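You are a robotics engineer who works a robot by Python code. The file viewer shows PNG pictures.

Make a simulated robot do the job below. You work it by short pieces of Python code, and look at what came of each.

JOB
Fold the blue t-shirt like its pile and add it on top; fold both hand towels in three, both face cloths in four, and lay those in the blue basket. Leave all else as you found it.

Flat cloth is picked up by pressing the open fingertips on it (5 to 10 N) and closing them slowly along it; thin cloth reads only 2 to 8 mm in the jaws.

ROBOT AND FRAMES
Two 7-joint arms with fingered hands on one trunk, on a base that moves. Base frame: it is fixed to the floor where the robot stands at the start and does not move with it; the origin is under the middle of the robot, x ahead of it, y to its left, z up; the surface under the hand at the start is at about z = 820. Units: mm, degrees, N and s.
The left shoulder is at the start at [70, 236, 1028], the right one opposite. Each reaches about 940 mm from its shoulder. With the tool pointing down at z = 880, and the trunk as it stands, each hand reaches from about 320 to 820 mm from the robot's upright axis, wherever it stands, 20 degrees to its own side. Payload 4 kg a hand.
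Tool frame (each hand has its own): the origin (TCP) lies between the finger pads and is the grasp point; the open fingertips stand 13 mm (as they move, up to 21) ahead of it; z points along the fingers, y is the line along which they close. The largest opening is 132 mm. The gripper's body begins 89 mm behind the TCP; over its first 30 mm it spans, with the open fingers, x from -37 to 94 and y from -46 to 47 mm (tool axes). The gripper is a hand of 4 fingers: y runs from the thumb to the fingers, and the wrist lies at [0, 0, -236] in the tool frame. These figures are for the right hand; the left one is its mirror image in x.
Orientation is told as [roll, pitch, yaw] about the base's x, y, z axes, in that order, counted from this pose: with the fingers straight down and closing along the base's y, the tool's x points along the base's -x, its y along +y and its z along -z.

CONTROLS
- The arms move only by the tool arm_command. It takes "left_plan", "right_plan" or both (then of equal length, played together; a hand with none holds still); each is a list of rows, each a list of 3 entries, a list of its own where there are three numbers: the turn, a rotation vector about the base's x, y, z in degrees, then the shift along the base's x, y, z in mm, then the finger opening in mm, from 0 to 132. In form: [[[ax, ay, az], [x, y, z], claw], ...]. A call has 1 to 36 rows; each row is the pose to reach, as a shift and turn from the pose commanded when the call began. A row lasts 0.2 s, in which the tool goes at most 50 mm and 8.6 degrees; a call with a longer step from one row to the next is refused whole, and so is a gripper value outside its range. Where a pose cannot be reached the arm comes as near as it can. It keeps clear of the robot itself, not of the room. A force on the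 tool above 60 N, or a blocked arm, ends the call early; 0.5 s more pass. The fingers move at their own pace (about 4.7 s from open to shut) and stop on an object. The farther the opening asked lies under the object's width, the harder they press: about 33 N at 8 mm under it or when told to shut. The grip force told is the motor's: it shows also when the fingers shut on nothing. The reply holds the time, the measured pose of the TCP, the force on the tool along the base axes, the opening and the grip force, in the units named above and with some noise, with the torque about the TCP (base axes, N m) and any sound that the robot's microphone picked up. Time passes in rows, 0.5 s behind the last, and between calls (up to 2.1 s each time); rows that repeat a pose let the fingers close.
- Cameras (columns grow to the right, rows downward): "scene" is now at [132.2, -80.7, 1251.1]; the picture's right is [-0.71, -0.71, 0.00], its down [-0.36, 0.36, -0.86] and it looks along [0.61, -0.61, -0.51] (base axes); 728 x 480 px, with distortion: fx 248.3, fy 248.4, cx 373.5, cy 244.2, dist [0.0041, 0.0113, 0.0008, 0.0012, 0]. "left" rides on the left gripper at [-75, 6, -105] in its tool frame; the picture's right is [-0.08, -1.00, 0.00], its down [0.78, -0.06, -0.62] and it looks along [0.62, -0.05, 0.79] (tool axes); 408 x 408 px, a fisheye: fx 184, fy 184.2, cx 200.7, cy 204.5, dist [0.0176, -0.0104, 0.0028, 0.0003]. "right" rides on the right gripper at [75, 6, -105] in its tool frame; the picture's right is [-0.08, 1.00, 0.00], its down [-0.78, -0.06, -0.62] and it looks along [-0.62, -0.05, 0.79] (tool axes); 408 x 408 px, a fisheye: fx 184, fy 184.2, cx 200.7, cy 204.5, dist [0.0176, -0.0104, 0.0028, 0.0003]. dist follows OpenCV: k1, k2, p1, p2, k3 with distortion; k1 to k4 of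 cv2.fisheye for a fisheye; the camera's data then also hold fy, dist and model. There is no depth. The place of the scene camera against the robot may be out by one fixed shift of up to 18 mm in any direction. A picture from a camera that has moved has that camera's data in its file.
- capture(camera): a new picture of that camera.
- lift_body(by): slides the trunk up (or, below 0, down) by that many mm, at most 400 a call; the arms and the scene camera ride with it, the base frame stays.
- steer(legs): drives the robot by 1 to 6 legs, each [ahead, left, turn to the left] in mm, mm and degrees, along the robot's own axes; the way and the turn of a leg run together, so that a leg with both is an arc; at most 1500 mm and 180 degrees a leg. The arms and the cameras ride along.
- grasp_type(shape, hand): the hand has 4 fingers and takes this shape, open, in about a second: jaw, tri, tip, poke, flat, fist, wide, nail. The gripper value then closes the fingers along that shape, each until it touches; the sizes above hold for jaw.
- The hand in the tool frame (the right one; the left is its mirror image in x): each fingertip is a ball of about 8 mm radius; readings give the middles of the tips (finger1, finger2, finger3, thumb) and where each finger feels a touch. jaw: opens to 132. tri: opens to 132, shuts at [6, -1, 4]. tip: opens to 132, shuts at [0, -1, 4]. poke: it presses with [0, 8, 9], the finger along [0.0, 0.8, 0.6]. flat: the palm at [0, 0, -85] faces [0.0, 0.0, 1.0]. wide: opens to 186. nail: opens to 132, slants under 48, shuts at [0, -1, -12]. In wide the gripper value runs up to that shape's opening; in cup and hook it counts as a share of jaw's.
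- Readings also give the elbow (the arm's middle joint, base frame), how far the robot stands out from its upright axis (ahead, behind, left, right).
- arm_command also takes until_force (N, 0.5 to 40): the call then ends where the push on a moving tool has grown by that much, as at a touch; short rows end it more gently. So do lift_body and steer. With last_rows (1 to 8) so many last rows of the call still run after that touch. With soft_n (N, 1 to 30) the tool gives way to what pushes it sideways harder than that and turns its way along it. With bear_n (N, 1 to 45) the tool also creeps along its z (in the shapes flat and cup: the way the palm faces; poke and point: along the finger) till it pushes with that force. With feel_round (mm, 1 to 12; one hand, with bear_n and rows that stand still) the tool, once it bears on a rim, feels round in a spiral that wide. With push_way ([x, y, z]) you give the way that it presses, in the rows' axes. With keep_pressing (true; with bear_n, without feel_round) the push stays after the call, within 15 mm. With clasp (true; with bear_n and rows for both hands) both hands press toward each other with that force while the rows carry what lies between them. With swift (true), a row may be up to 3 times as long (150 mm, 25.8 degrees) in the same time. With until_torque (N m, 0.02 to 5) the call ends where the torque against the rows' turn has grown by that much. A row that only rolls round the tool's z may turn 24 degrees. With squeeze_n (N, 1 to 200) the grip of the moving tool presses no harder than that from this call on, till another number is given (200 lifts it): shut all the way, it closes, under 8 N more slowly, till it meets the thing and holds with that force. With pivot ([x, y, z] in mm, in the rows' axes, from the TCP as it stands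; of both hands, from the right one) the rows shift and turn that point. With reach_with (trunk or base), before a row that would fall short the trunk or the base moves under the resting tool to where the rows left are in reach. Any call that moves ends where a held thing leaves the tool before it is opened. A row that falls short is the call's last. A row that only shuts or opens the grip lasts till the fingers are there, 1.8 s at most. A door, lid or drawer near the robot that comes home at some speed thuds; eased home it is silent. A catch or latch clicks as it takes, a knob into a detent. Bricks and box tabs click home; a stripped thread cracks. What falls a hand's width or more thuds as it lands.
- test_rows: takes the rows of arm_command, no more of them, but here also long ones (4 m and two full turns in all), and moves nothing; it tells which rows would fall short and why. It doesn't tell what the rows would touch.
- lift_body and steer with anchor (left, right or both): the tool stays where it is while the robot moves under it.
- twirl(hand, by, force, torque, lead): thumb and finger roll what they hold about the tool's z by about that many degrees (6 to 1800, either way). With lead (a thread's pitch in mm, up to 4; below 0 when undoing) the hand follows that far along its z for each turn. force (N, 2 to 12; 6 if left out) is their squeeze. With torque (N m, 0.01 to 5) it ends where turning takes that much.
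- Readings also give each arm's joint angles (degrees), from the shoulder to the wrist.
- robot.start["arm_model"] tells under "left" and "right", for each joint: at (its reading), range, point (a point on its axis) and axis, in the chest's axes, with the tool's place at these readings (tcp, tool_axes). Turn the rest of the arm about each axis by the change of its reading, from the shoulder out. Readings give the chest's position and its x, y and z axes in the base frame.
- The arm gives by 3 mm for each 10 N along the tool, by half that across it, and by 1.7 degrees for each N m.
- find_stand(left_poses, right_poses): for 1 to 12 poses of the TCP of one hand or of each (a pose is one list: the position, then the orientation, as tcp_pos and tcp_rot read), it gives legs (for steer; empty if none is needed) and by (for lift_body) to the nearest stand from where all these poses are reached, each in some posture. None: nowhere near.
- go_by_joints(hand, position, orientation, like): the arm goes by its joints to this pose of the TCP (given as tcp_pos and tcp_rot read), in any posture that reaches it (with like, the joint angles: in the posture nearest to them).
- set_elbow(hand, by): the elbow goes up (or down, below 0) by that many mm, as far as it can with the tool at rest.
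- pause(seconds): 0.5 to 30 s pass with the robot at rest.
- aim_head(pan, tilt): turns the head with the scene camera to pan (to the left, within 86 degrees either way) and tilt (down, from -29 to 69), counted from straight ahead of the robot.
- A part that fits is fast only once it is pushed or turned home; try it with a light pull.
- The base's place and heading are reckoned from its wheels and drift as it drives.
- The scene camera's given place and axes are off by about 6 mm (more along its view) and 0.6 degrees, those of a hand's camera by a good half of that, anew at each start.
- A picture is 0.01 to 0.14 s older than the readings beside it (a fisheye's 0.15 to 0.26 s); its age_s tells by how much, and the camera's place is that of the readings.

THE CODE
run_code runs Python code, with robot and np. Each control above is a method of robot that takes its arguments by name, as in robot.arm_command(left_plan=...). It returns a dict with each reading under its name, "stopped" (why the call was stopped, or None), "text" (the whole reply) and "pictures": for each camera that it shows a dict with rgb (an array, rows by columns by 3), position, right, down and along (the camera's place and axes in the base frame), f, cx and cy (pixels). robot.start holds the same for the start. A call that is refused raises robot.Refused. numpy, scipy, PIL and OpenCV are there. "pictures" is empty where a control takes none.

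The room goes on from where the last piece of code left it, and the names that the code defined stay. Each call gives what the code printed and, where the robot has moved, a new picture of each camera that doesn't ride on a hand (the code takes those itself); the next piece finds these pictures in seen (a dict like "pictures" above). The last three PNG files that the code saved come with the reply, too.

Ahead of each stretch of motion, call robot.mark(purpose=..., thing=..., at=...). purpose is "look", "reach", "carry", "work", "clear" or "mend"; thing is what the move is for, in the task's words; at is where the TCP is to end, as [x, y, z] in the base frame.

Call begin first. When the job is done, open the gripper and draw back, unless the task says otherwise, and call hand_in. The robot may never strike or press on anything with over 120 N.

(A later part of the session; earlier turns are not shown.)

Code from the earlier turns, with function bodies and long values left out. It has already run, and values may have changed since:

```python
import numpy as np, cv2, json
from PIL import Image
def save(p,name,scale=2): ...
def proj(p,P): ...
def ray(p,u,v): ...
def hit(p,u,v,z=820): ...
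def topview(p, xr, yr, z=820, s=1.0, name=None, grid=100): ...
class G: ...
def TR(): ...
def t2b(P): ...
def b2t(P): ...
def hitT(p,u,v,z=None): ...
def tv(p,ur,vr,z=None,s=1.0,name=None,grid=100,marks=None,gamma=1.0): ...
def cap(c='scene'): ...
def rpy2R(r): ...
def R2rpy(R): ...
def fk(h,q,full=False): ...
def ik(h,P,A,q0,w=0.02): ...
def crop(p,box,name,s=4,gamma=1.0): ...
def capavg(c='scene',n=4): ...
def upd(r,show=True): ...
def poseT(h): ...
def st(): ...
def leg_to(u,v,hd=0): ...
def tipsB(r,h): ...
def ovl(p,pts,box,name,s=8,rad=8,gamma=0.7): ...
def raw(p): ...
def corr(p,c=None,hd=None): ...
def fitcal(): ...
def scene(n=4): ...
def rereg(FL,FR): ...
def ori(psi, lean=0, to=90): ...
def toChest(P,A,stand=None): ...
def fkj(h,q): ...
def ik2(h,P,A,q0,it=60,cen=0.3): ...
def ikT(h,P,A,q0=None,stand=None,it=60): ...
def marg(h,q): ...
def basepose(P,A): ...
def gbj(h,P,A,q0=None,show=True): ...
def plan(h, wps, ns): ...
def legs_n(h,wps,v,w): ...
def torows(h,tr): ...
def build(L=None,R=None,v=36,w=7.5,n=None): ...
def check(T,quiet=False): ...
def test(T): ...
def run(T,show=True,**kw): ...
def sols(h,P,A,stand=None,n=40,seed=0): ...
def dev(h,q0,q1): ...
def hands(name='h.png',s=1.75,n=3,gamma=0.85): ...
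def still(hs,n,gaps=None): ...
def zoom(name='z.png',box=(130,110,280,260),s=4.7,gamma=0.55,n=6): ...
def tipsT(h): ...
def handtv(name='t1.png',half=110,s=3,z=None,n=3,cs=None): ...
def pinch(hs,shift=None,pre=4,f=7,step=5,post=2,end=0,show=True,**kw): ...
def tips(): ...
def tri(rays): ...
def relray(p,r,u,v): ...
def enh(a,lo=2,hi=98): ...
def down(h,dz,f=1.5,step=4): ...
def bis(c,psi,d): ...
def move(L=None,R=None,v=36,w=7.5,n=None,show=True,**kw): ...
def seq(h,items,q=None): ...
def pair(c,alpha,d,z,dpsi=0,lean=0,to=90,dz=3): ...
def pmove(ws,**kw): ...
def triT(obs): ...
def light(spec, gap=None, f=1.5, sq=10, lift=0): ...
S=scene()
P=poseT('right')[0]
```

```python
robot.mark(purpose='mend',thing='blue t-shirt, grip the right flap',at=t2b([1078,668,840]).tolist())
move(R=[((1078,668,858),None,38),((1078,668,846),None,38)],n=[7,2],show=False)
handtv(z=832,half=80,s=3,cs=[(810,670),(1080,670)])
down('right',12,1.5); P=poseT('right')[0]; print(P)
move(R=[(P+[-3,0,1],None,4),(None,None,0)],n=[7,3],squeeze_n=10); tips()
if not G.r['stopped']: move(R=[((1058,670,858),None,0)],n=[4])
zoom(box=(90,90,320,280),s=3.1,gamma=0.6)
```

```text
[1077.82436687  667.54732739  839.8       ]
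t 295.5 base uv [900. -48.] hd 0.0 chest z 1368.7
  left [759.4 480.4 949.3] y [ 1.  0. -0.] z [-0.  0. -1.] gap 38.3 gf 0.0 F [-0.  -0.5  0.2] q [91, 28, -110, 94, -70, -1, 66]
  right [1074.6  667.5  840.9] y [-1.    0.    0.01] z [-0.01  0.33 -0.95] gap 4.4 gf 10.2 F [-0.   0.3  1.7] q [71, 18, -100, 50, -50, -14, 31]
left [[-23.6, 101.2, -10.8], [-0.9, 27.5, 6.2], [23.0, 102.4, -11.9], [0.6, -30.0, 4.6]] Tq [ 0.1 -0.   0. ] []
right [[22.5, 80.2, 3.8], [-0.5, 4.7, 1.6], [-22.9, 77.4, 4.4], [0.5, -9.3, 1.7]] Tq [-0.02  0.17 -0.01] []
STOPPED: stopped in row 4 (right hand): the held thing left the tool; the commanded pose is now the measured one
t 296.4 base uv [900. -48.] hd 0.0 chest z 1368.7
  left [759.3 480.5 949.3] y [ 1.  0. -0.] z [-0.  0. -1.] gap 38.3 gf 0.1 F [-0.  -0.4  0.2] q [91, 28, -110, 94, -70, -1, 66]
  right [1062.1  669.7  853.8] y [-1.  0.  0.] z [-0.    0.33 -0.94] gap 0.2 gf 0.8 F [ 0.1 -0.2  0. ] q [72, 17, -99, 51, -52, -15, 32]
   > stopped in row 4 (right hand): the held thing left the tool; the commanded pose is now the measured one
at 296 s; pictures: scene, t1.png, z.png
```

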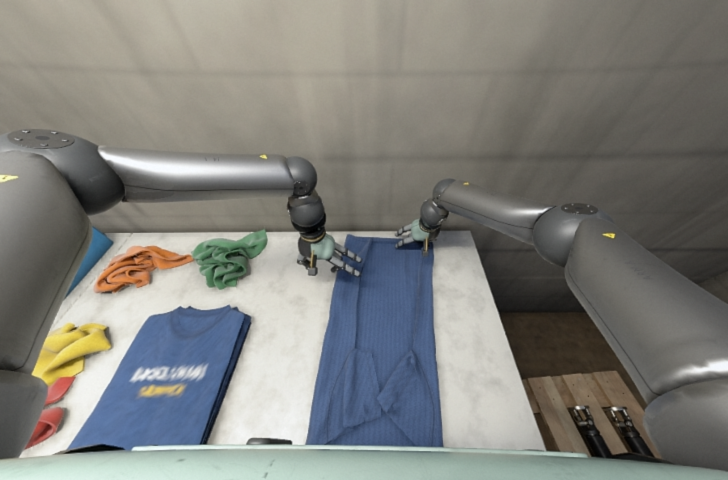

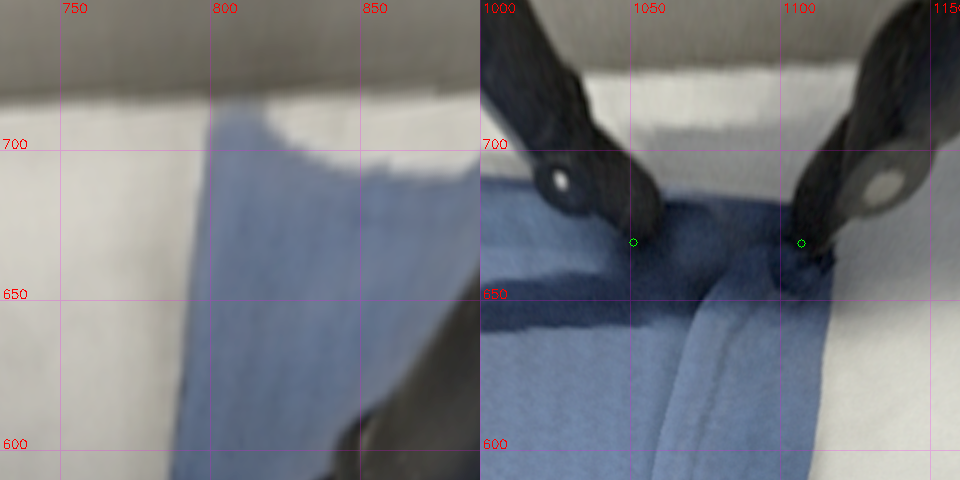

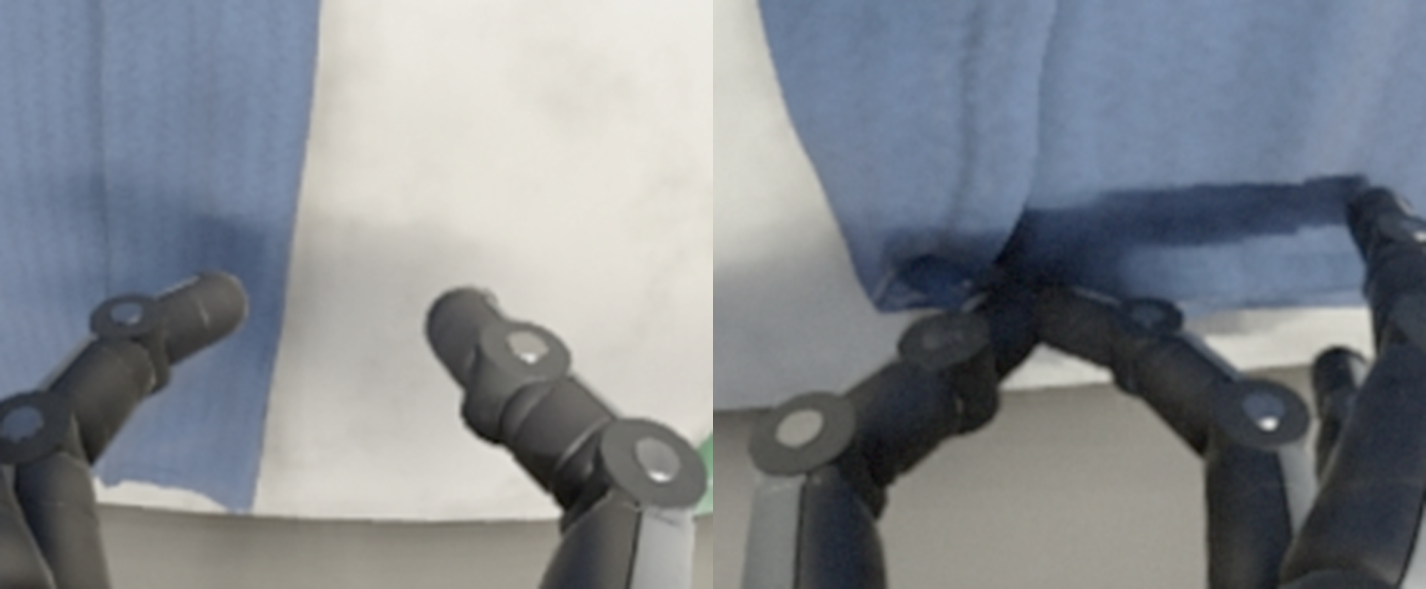

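```python
move(R=[((1068,662,880),None,0),((1085,655,885),ori(180,14,90),40)],n=[3,8])
G.R=capavg('right',8); S=scene(8)
a=enh(tv(G.R,(1000,1160),(570,730),z=832,s=4.2,grid=50,gamma=0.7)); b=enh(tv(S,(1000,1160),(570,730),z=828,s=4.2,grid=50,gamma=0.7))
Image.fromarray(np.hstack([a,b])).save('t1.png')
```

```text
t 299.7 base uv [900. -48.] hd 0.0 chest z 1368.7
  left [759.4 480.5 949.3] y [ 1.  0. -0.] z [-0.  0. -1.] gap 38.3 gf 0.0 F [-0.1 -0.5  0.1] q [91, 28, -110, 94, -70, -1, 66]
  right [1084.6  655.6  884. ] y [-1.  0.  0.] z [-0.    0.25 -0.97] gap 39.4 gf 0.0 F [ 0.2 -0.2 -0.2] q [76, 20, -97, 54, -60, -12, 32]
at 300 s; pictures: scene, t1.png
```

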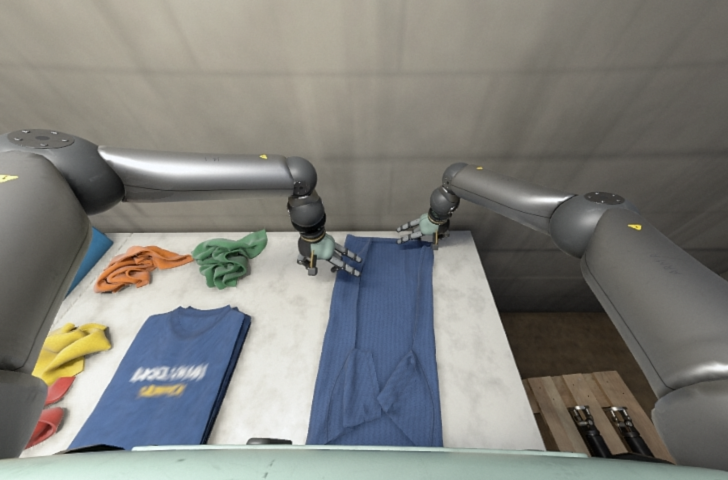

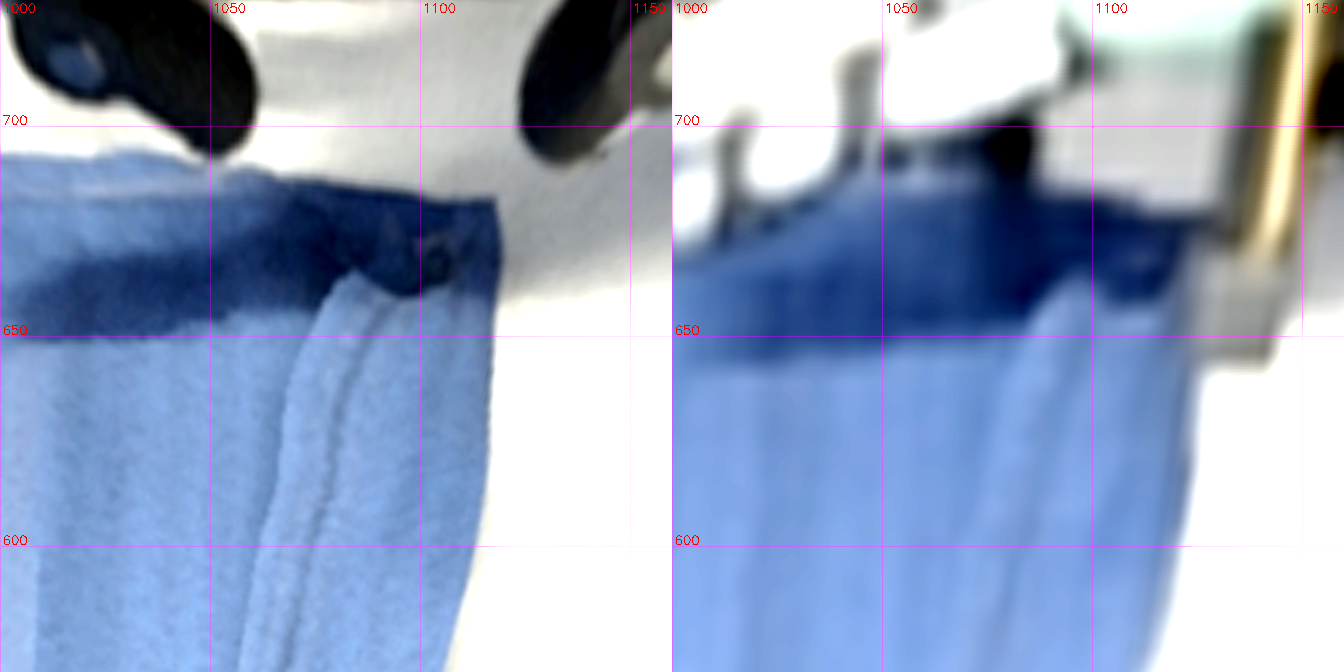

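```python
robot.mark(purpose='mend',thing='blue t-shirt, stroke the right flap open',at=t2b([1150,650,842]).tolist())
move(R=[((1018,648,860),ori(180,12,90),40),((1018,648,839.5),None,40),((1060,648,840),None,40),((1150,652,842),None,40),((1160,650,885),None,40)],n=[4,3,4,7,3])
G.R=capavg('right',8); S=scene(8)
a=enh(tv(G.R,(1000,1220),(520,740),z=828,s=3,grid=50,gamma=0.7)); b=enh(tv(S,(1000,1220),(520,740),z=824,s=3,grid=50,gamma=0.7))
Image.fromarray(np.hstack([a,b])).save('t1.png')
```

```text
t 304.4 base uv [900. -48.] hd 0.0 chest z 1367.9
  left [759.7 480.4 949.4] y [ 1.  0. -0.] z [-0.  0. -1.] gap 38.3 gf 0.1 F [-0.2 -0.4 -0.1] q [91, 28, -110, 94, -70, -1, 66]
  right [1161.1  650.3  885.2] y [-1.    0.   -0.01] z [ 0.01  0.21 -0.98] gap 39.6 gf 0.0 F [-0.1 -0.3 -0.1] q [77, 27, -99, 53, -60, -7, 27]
at 304 s; pictures: scene, t1.png
```

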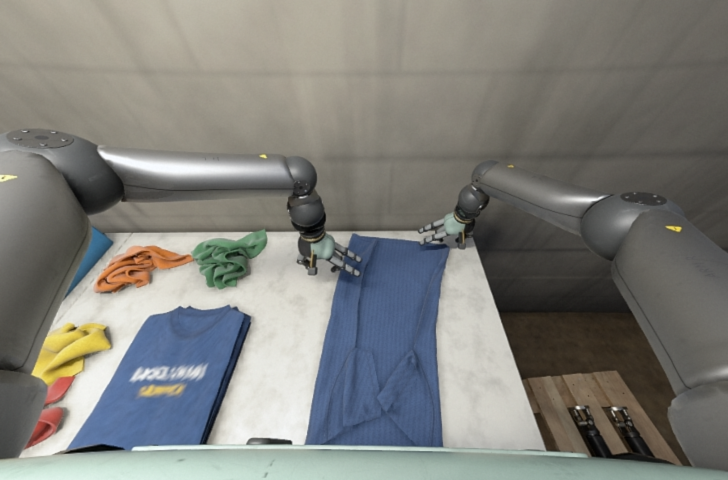

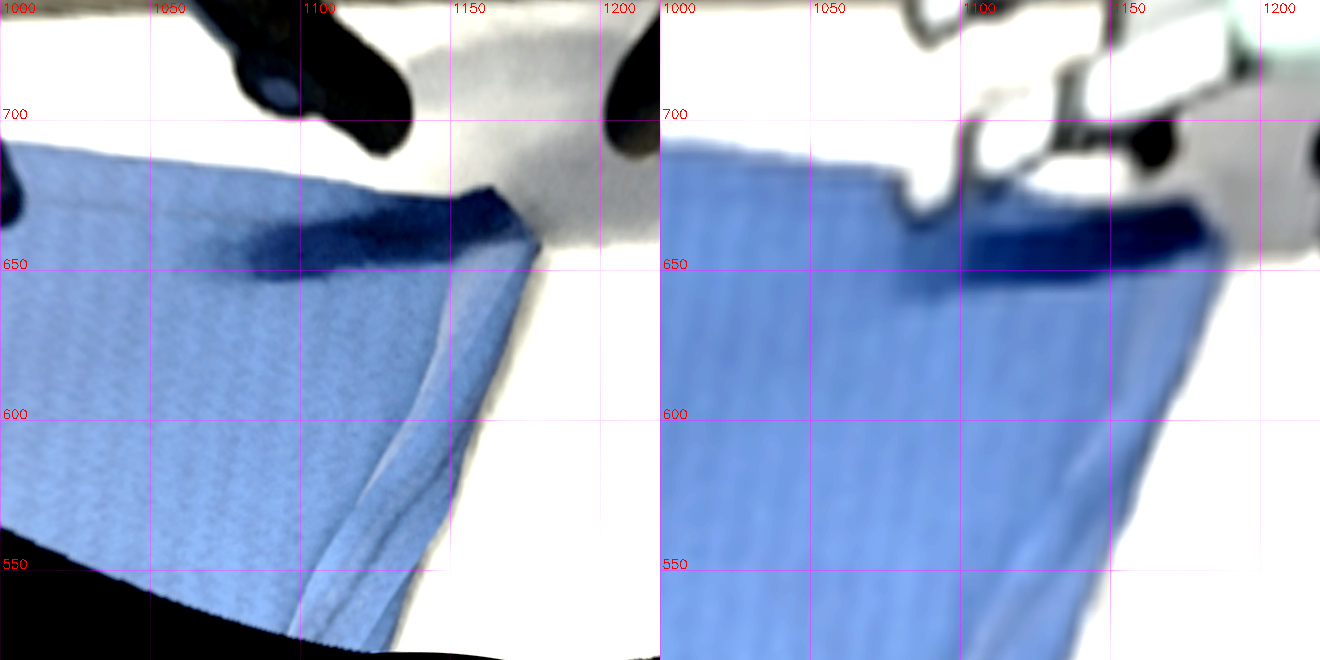

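```python
robot.mark(purpose='reach',thing='blue t-shirt, right hem corner',at=t2b([1150,648,838]).tolist())
move(R=[((1151,648,865),ori(203,8,113),42),((1151,648,842),None,42)],v=14,show=False)
pinch(['right'],pre=3,f=5,end=0,post=2,squeeze_n=10)
move(R=[((1135,652,868),None,0)],n=[4])
S=scene(); tv(S,(650,1250),(80,750),s=1.4,name='t0.png',gamma=0.7,grid=50)
```

```text
t 312.5 base uv [900. -48.] hd 0.0 chest z 1367.8
  left [759.4 480.3 949.4] y [ 1.  0. -0.] z [-0.  0. -1.] gap 38.3 gf 0.0 F [ 0.  -0.3  0. ] q [91, 28, -110, 94, -70, -1, 66]
  right [1150.1  649.4  835. ] y [-0.92 -0.39  0.  ] z [-0.06  0.12 -0.99] gap 9.5 gf 9.9 F [ 0.4 -0.4  3.9] q [74, 16, -107, 33, -56, 9, 0]
   > right_touch: [-, -, -, [5.8, -11.5, 13.1]]
t 313.8 base uv [900. -48.] hd 0.0 chest z 1368.0
  left [759.4 480.5 949.4] y [ 1.  0. -0.] z [-0.  0. -1.] gap 38.3 gf 0.0 F [-0.  -0.4  0.1] q [91, 28, -110, 94, -70, -1, 67]
  right [1135.4  650.7  866.6] y [-0.92 -0.39  0.  ] z [-0.05  0.12 -0.99] gap 7.9 gf 5.0 F [ 0.3 -0.1 -0.1] q [77, 18, -105, 40, -60, 6, 2]
at 314 s; pictures: scene, t0.png
```

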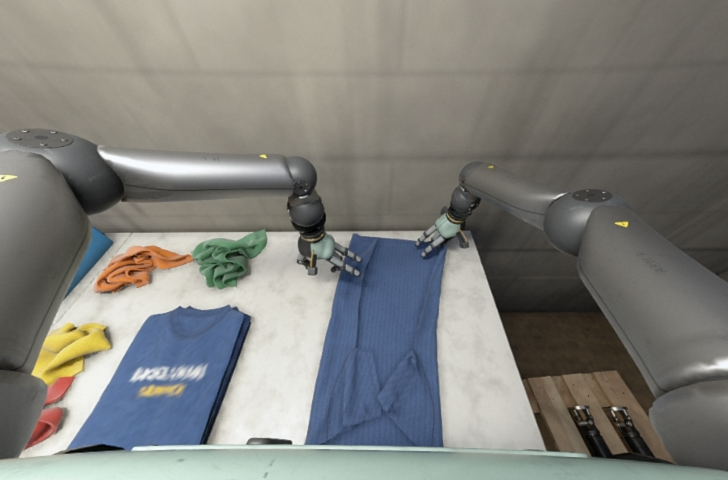

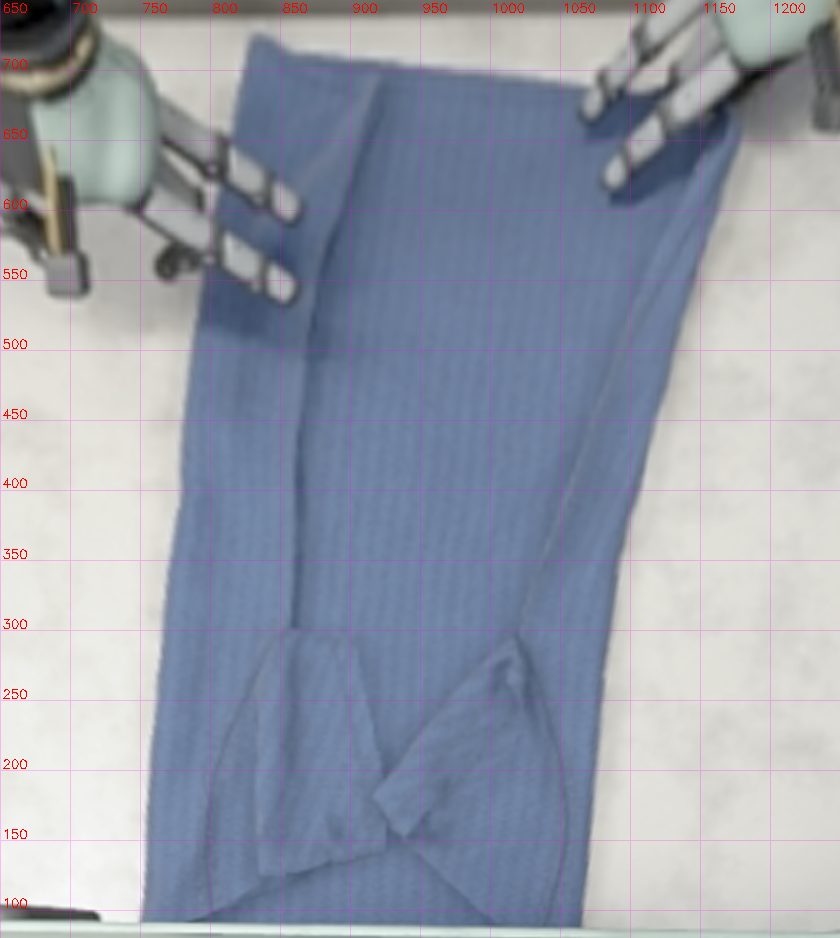

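```python
robot.mark(purpose='work',thing='blue t-shirt, fold the right flap in',at=t2b([1028,668,850]).tolist())
move(R=[((1100,658,880),ori(188,12,100),0),((1060,664,870),ori(175,15,95),0),((1030,668,850),ori(165,17,90),0)],v=16)
S=scene(); tv(S,(650,1250),(80,750),s=1.4,name='t0.png',gamma=0.7,grid=50)
```

```text
t 316.8 base uv [900. -48.] hd 0.0 chest z 1368.0
  left [759.2 480.5 949.3] y [ 1.  0. -0.] z [-0.  0. -1.] gap 38.3 gf 0.1 F [-0.  -0.4 -0.1] q [91, 28, -110, 94, -70, -1, 67]
  right [1029.3  669.6  849.3] y [-0.97  0.24  0.08] z [-0.    0.3  -0.95] gap 7.9 gf 5.0 F [ 0.3 -0.3  0. ] q [70, 11, -92, 43, -55, -18, 42]
at 317 s; pictures: scene, t0.png
```

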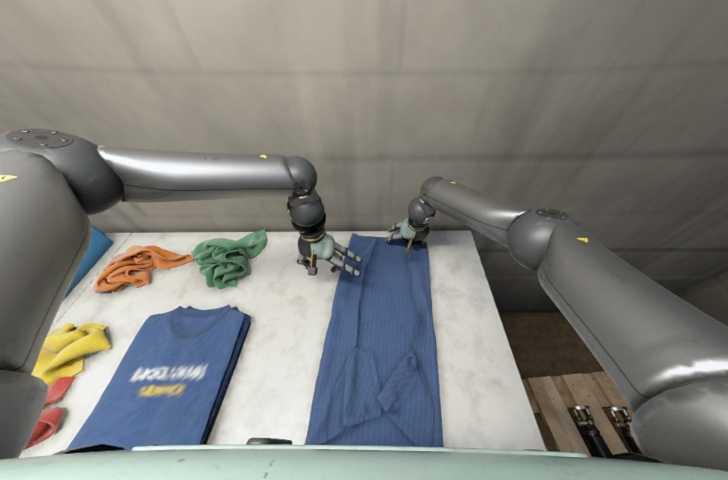

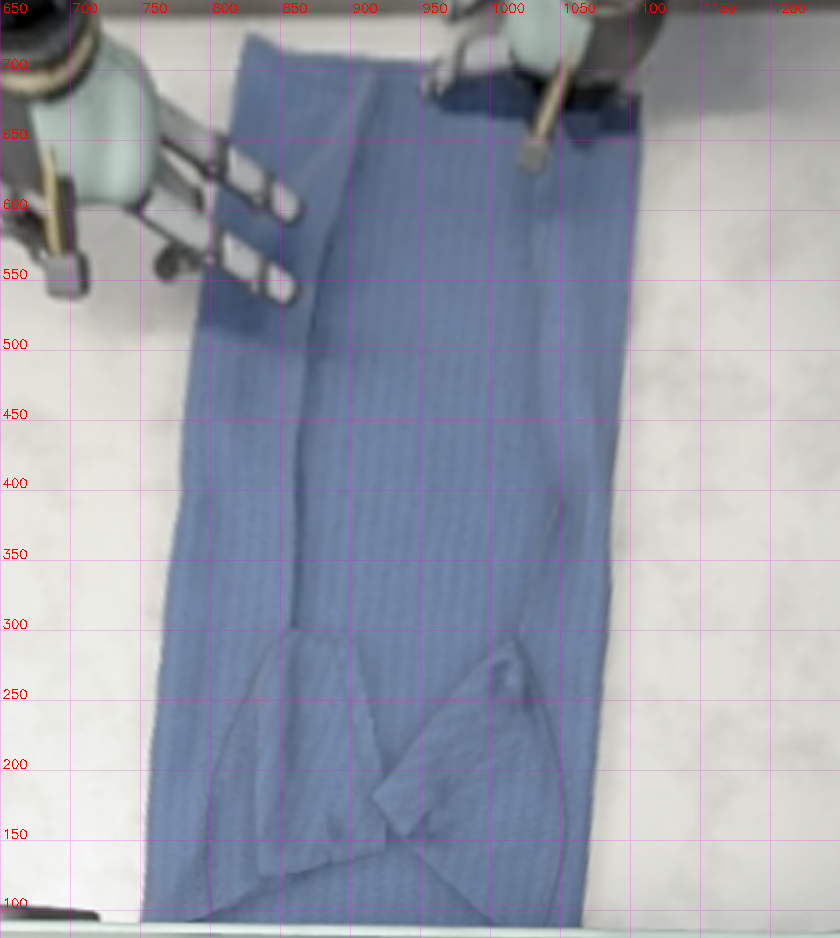

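```python
robot.mark(purpose='reach',thing='blue t-shirt, right sleeve tip',at=t2b([935,175,842]).tolist())
move(L=[((850,300,940),ori(5),40),((932,178,885),ori(10),40)],R=[((1015,670,850),None,0),((1000,672,849),ori(165,20,95),0)],v=30)
G.L=capavg('left',8); S=scene(8)
a=enh(tv(G.L,(820,1080),(60,320),z=832,s=2.7,grid=50,gamma=0.7,marks=list(tipsT('left')))); Image.fromarray(a).save('t1.png'); crop(G.L,(60,60,340,300),'c0.png',3.5,0.7)
```

```text
t 320.6 base uv [900. -48.] hd 0.0 chest z 1368.9
  left [932.7 178.  885.7] y [0.98 0.17 0.  ] z [ 0.  0. -1.] gap 38.3 gf 0.0 F [ 0.2 -0.5  0.2] q [81, -8, -120, 119, -69, -21, 136]
  right [999.9 671.1 848.9] y [-0.96  0.24  0.12] z [-0.03  0.34 -0.94] gap 8.1 gf 4.5 F [ 0.4 -0.4 -0.1] q [69, 10, -94, 45, -52, -18, 45]
at 321 s; pictures: scene, t1.png, c0.png
```

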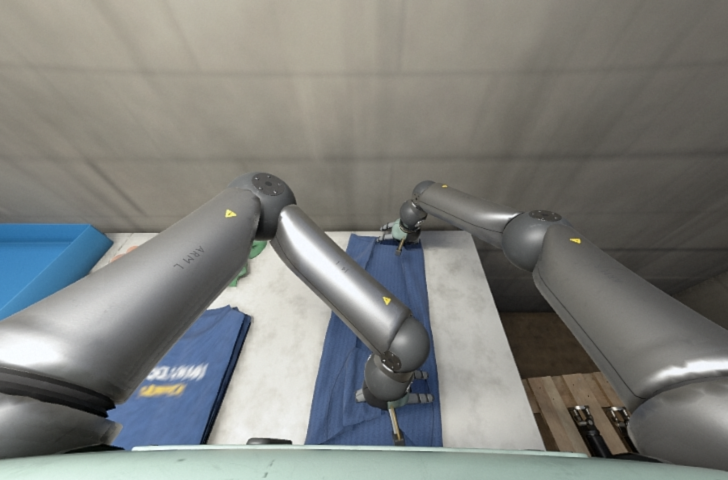

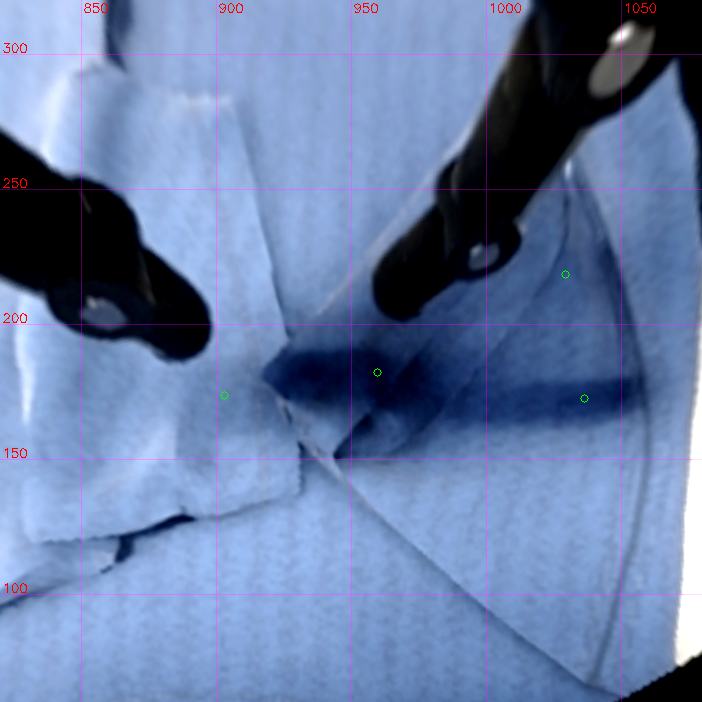

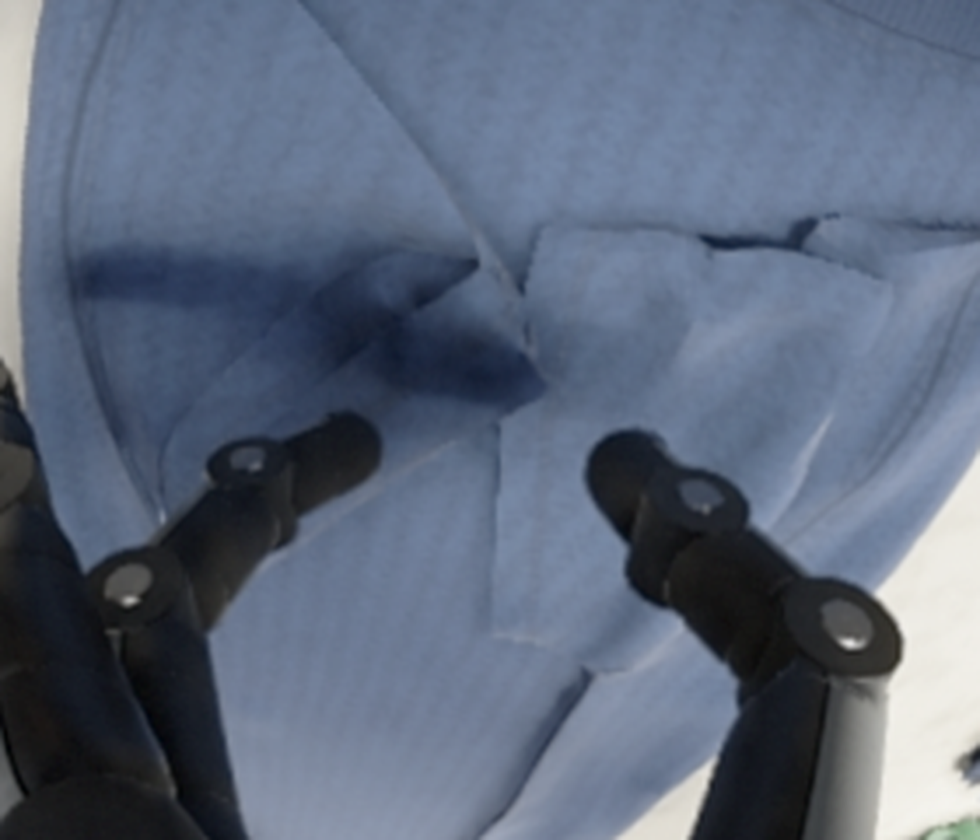

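```python
move(L=[((952,186,862),ori(-45),44),((952,186,846),None,44)],v=14,show=False)
down('left',14,1.5); P=poseT('left')[0]; print(P)
move(L=[(P+[0,0,0.5],None,4),(None,None,0)],n=[8,3],squeeze_n=10); tips()
if not G.r['stopped']: move(L=[((936,190,862),None,0)],n=[4])
G.L=capavg('left',4); crop(G.L,(30,30,380,330),'c0.png',3,0.7)
```

```text
[951.81673782 185.94320841 839.        ]
t 327.1 base uv [900. -48.] hd 0.0 chest z 1368.2
  left [951.8 185.6 839.4] y [ 0.71 -0.71  0.  ] z [ 0. -0. -1.] gap 7.9 gf 9.3 F [-0.2 -0.3  0.6] q [76, -10, -124, 110, -65, -23, 74]
  right [1000.1  671.1  848.8] y [-0.96  0.24  0.12] z [-0.03  0.34 -0.94] gap 8.1 gf 4.5 F [ 0.2 -0.3 -0.1] q [69, 10, -94, 45, -52, -18, 45]
left [[-22.2, 78.1, 3.5], [0.4, 7.6, 3.7], [23.3, 77.1, 3.2], [-0.8, -10.9, 3.2]] Tq [ 0.06 -0.03  0.  ] []
right [[23.2, 84.4, -0.1], [-0.1, 8.8, 4.4], [-23.2, 82.5, 0.4], [0.1, -11.4, 2.0]] Tq [0.01 0.01 0.  ] []
t 328.2 base uv [900. -48.] hd 0.0 chest z 1368.2
  left [935.7 190.3 862.1] y [ 0.71 -0.71  0.  ] z [ 0. -0. -1.] gap 6.6 gf 10.5 F [ 0.2 -0.2  0.2] q [79, -7, -122, 115, -66, -22, 75]
  right [1000.   671.1  848.8] y [-0.96  0.24  0.12] z [-0.03  0.34 -0.94] gap 8.1 gf 4.6 F [ 0.4 -0.3  0.4] q [69, 10, -94, 45, -52, -18, 45]
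at 329 s; pictures: scene, c0.png
```

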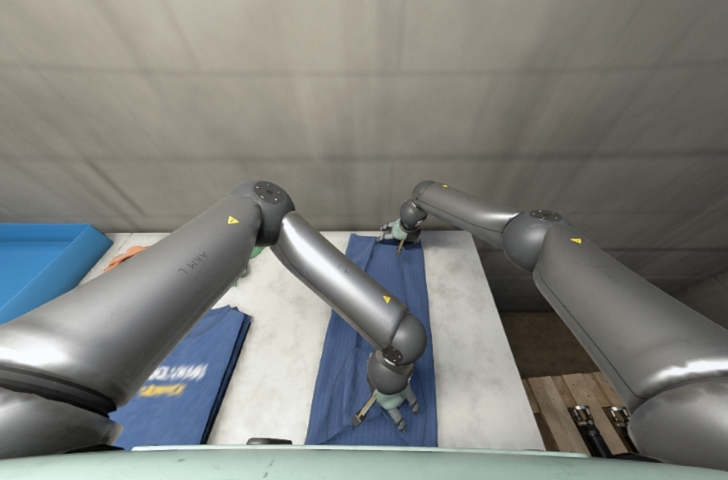

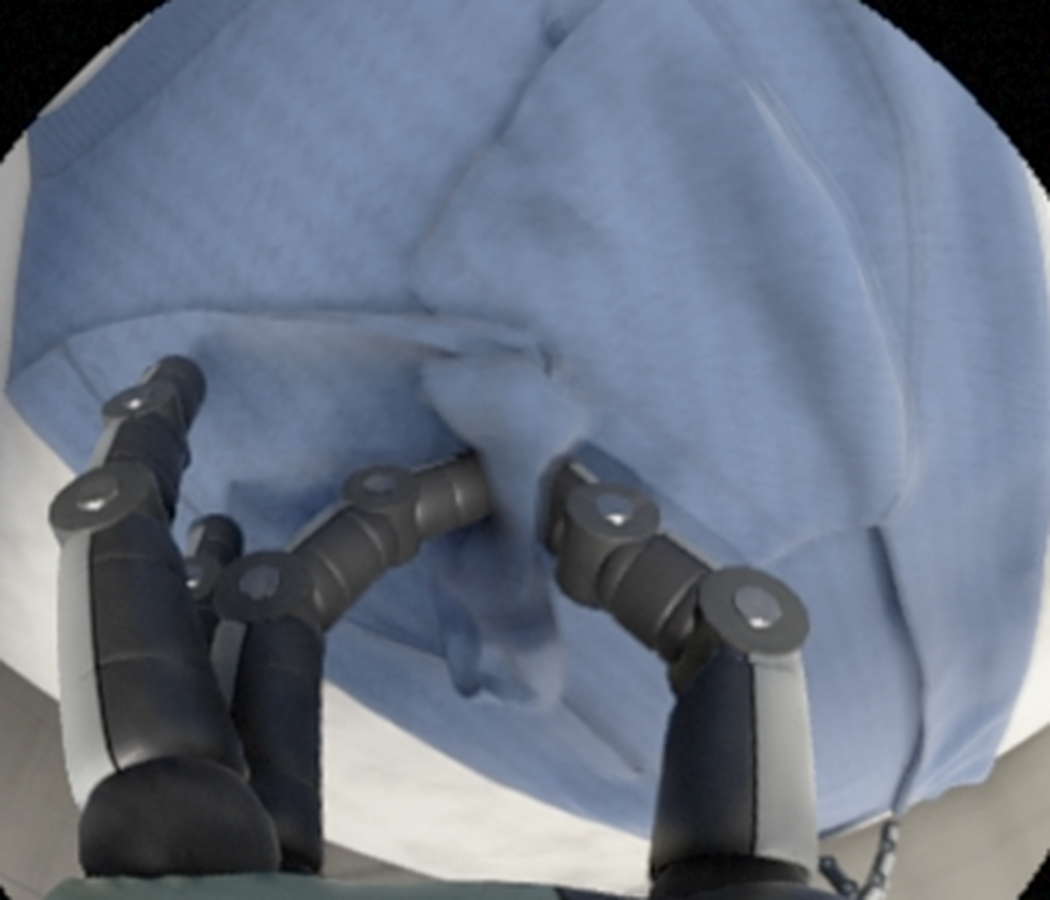

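```python
robot.mark(purpose='work',thing='blue t-shirt, draw the right sleeve in',at=t2b([880,185,852]).tolist())
move(L=[((905,186,862),ori(-35),0),((880,184,853),ori(-30),0)],v=12)
S=scene(); tv(S,(650,1250),(80,750),s=1.4,name='t0.png',gamma=0.7,grid=50)
G.L=capavg('left',4); tv(G.L,(700,1120),(-30,330),z=826,s=2,name='t1.png',gamma=0.7,grid=50)
```

```text
t 330.2 base uv [900. -48.] hd 0.0 chest z 1368.2
  left [880.  183.5 853.3] y [ 0.87 -0.5   0.  ] z [ 0.  0. -1.] gap 6.6 gf 10.4 F [ 0.3 -0.3  0. ] q [77, 1, -124, 122, -66, -29, 88]
  right [999.6 671.1 848.9] y [-0.96  0.24  0.12] z [-0.03  0.34 -0.94] gap 8.1 gf 4.3 F [ 0.  -0.1  0.1] q [69, 10, -94, 45, -52, -18, 45]
at 330 s; pictures: scene, t0.png, t1.png
```

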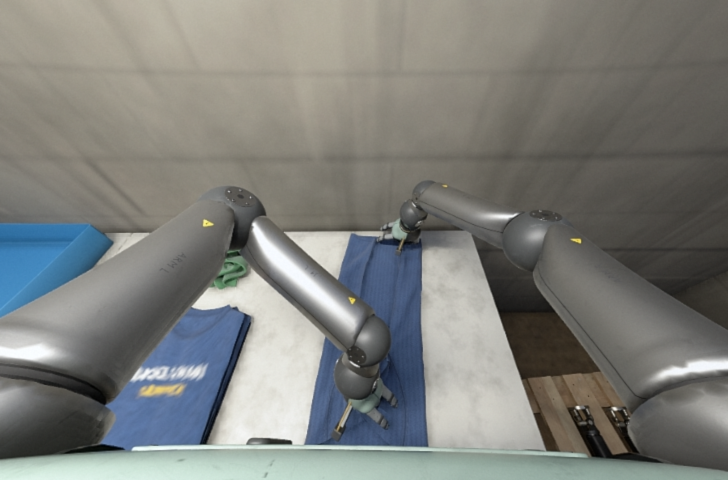

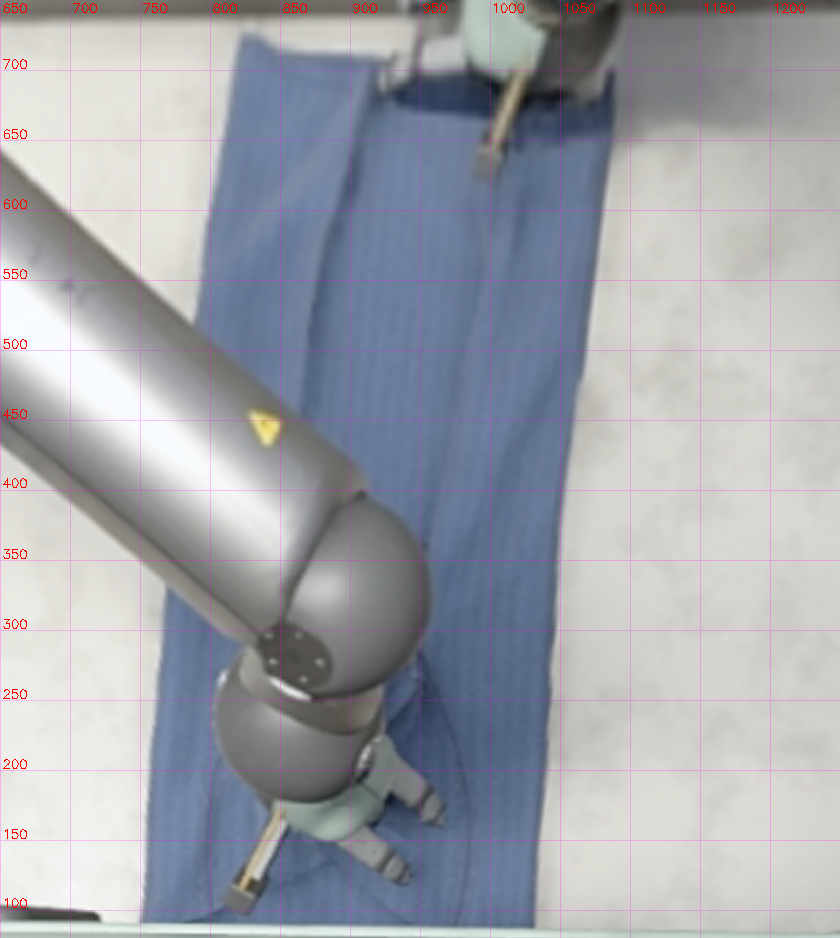

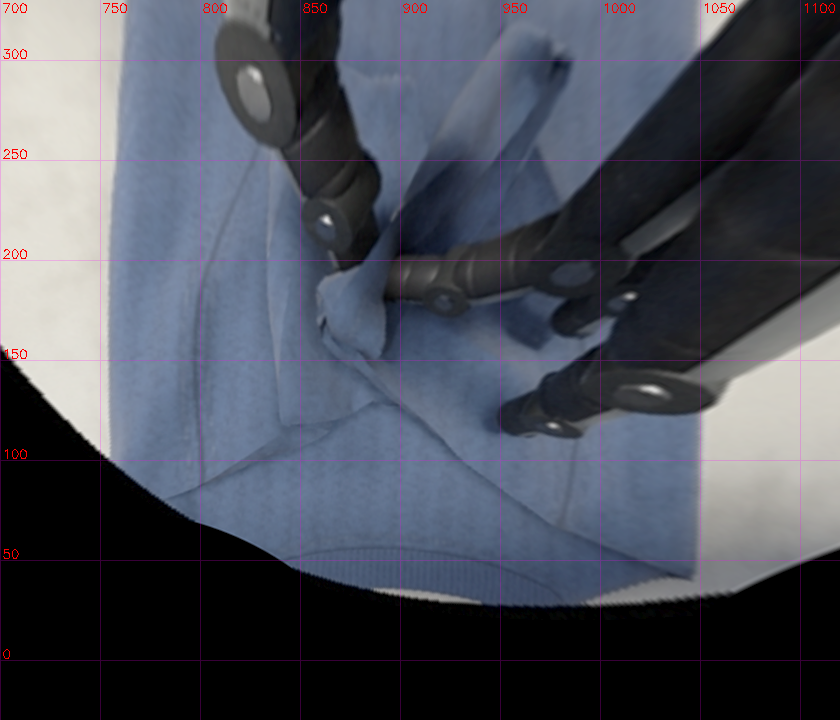

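```python
robot.mark(purpose='clear',thing='blue t-shirt',at=t2b([835,680,885]).tolist())
move(L=[((872,184,849),None,0),((858,190,849),None,28),((835,200,853),None,42),((820,260,930),ori(-25),46),((842,675,890),ori(-22,20,75),48)],
     R=[((1000,672,847),None,0),((988,673,846),None,28),((965,676,850),None,42),((1000,660,905),ori(175,18,95),46),((1060,655,890),ori(190,16,100),48)],n=[2,6,3,3,12])
S=scene(); tv(S,(650,1250),(80,750),s=1.4,name='t0.png',gamma=0.7,grid=50); handtv(z=828,half=90,s=3.5,cs=[(850,660),(1060,660)])
```

```text
t 336.1 base uv [900. -48.] hd 0.0 chest z 1367.6
  left [843.6 676.3 888.6] y [ 0.93 -0.37 -0.04] z [ 0.09  0.32 -0.94] gap 45.5 gf 0.1 F [ 0.1 -0.4  0.2] q [85, 4, -124, 52, -43, 3, 34]
  right [1060.8  655.1  890.2] y [-0.98 -0.17  0.  ] z [-0.05  0.27 -0.96] gap 46.6 gf 0.1 F [ 0.4 -0.2 -0.2] q [76, 21, -97, 58, -58, -13, 25]
at 336 s; pictures: scene, t0.png, t1.png
```

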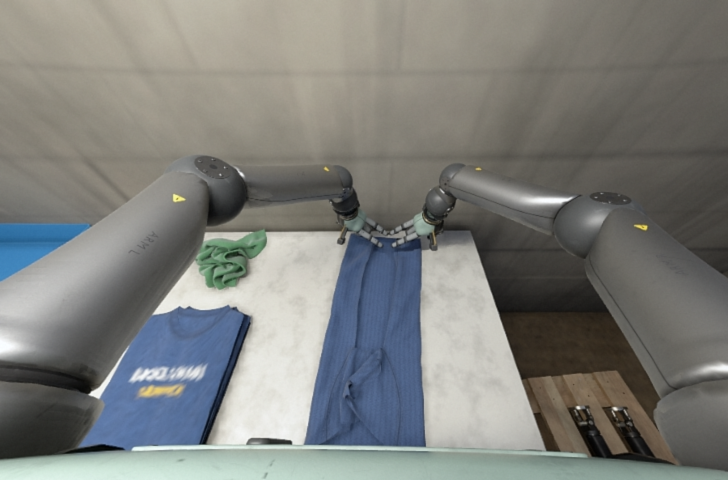

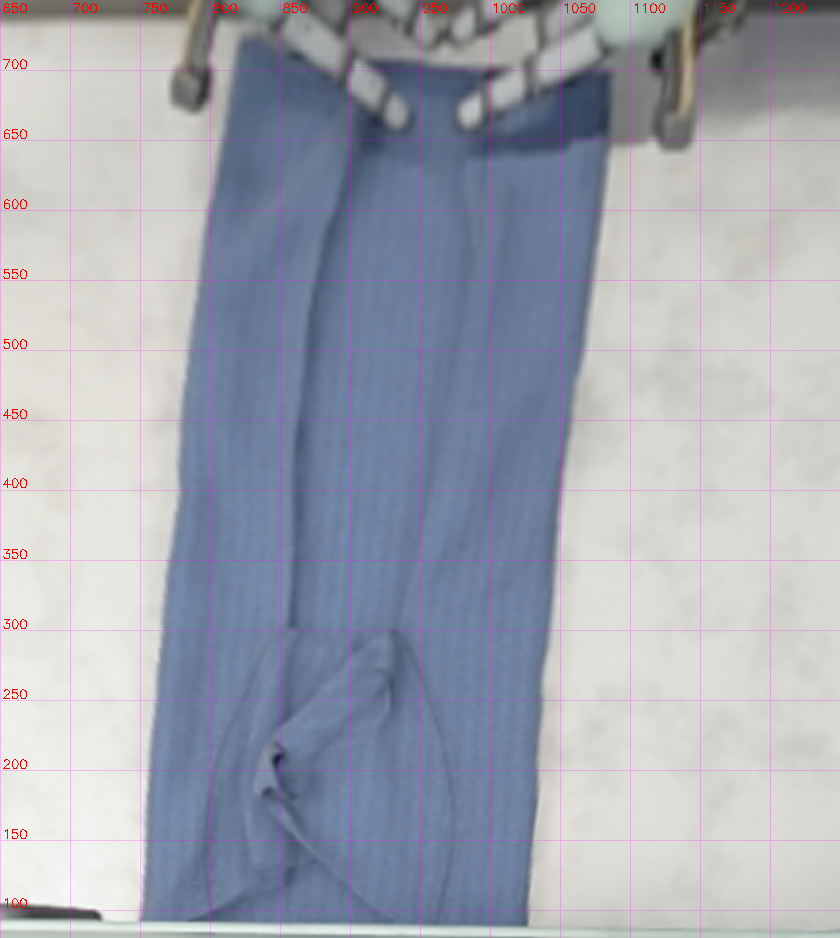

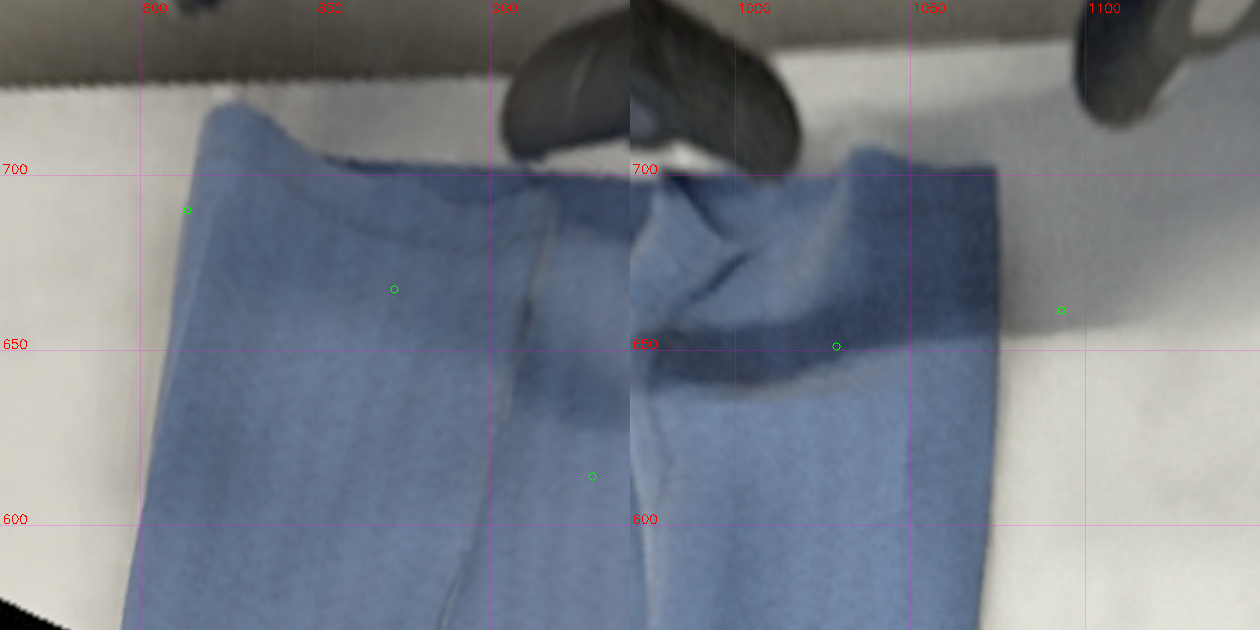

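```python
robot.mark(purpose='reach',thing='blue t-shirt, hem corners',at=t2b([840,683,836]).tolist())
move(L=[((838,682,872),ori(-50,21,38),48),((839,684,840),None,48)],R=[((1058,674,875),ori(230,14,142),48),((1057,677,844),None,48)],v=14,show=False)
pinch(['left','right'],{'left':(3,-4,0),'right':(-3,-4,0)},pre=3,f=5,end=0,post=2,squeeze_n=12)
tips(); zoom(box=(110,100,300,290),s=3.2)
```

```text
t 347.2 base uv [900. -48.] hd 0.0 chest z 1368.6
  left [844.3 681.5 831.7] y [ 0.64 -0.77  0.02] z [ 0.29  0.22 -0.93] gap 9.7 gf 13.0 F [ 1.  -0.8  5.4] q [74, 0, -128, 28, -32, 25, 1]
  right [1051.   676.5  835.1] y [-0.64 -0.77  0.02] z [-0.19  0.14 -0.97] gap 8.4 gf 11.9 F [-0.6 -0.1  4.9] q [72, 0, -127, 15, -44, 33, -13]
   > right_touch: [-, -, -, [5.8, -14.6, 13.1]]
left [[-23.4, 90.3, -2.9], [0.4, 6.5, 2.5], [23.5, 78.4, 4.3], [-0.1, -13.3, 2.7]] Tq [-0.25 -0.14  0.06] []
right [[22.7, 86.7, -0.8], [0.6, 5.3, 2.6], [-22.7, 82.8, 2.1], [0.0, -12.1, 3.0]] Tq [-0.17  0.12 -0.03] [('right_touch', [None, None, None, [5.8, -14.6, 13.1]])]
at 347 s; pictures: scene, z.png
```

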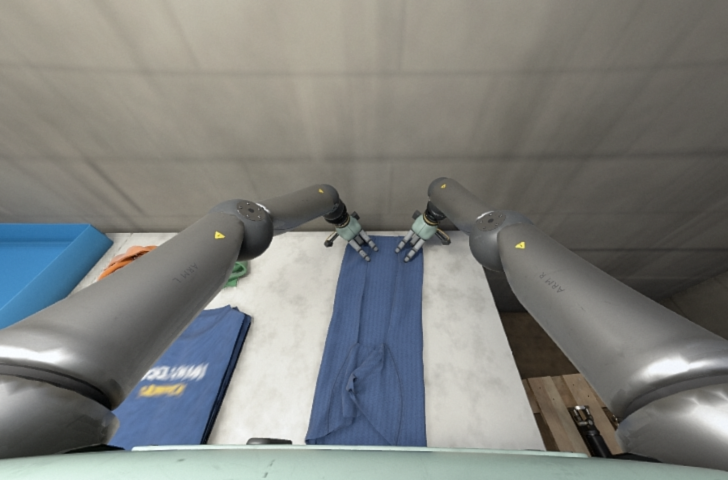

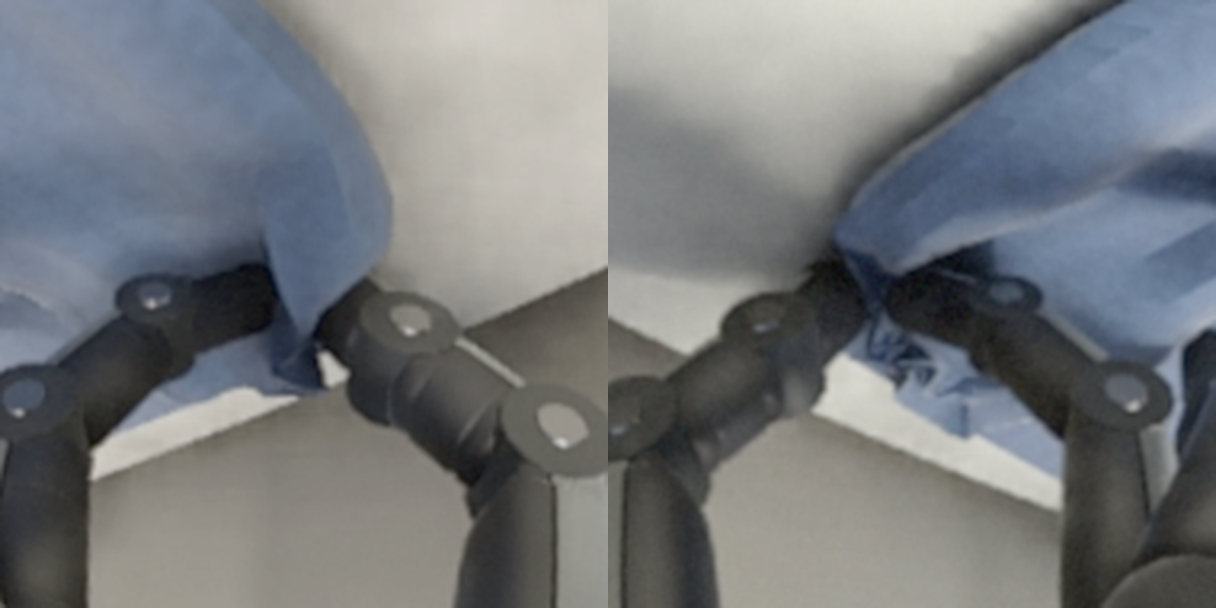

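```python
robot.mark(purpose='work',thing='blue t-shirt, fold the hem up to the collar',at=t2b([780,95,855]).tolist())
pmove([pair((946,668),-3,212,865,30,14,90),pair((940,600),-5,220,950,18,10,90),pair((932,520),-5,224,1005,5,5,90)],v=28,w=6)
upd(robot.steer(legs=[leg_to(880,-235)]))
S=scene(); tv(S,(650,1250),(-50,650),s=1.4,name='t0.png',gamma=0.7,grid=50); hands(s=1.4)
```

```text
t 350.8 base uv [900. -48.] hd 0.0 chest z 1367.8
  left [ 820.6  530.5 1002.7] y [ 0.  -1.  -0.1] z [-0.   0.1 -1. ] gap 6.8 gf 5.5 F [-0.1 -0.5 -0.1] q [103, 16, -119, 89, -63, 7, -16]
  right [1044.3  508.7 1006.4] y [-0.18 -0.98 -0.09] z [-0.   0.1 -1. ] gap 4.2 gf 5.2 F [ 0.2 -0.2 -0.2] q [98, 29, -110, 98, -71, 0, -12]
t 352.9 base uv [ 881. -236.] hd -0.4 chest z 1367.9
  left [ 803.7  345.3 1004. ] y [-0.01 -1.   -0.1 ] z [ 0.   0.1 -1. ] gap 7.0 gf 5.1 F [-0.1 -0.5  0. ] q [103, 16, -119, 90, -63, 7, -16]
  right [1027.5  321.9 1007.8] y [-0.19 -0.98 -0.1 ] z [ 0.   0.1 -1. ] gap 4.2 gf 5.3 F [0.1 0.  0.1] q [98, 29, -110, 98, -71, 0, -12]
at 354 s; pictures: scene, t0.png, h.png
```

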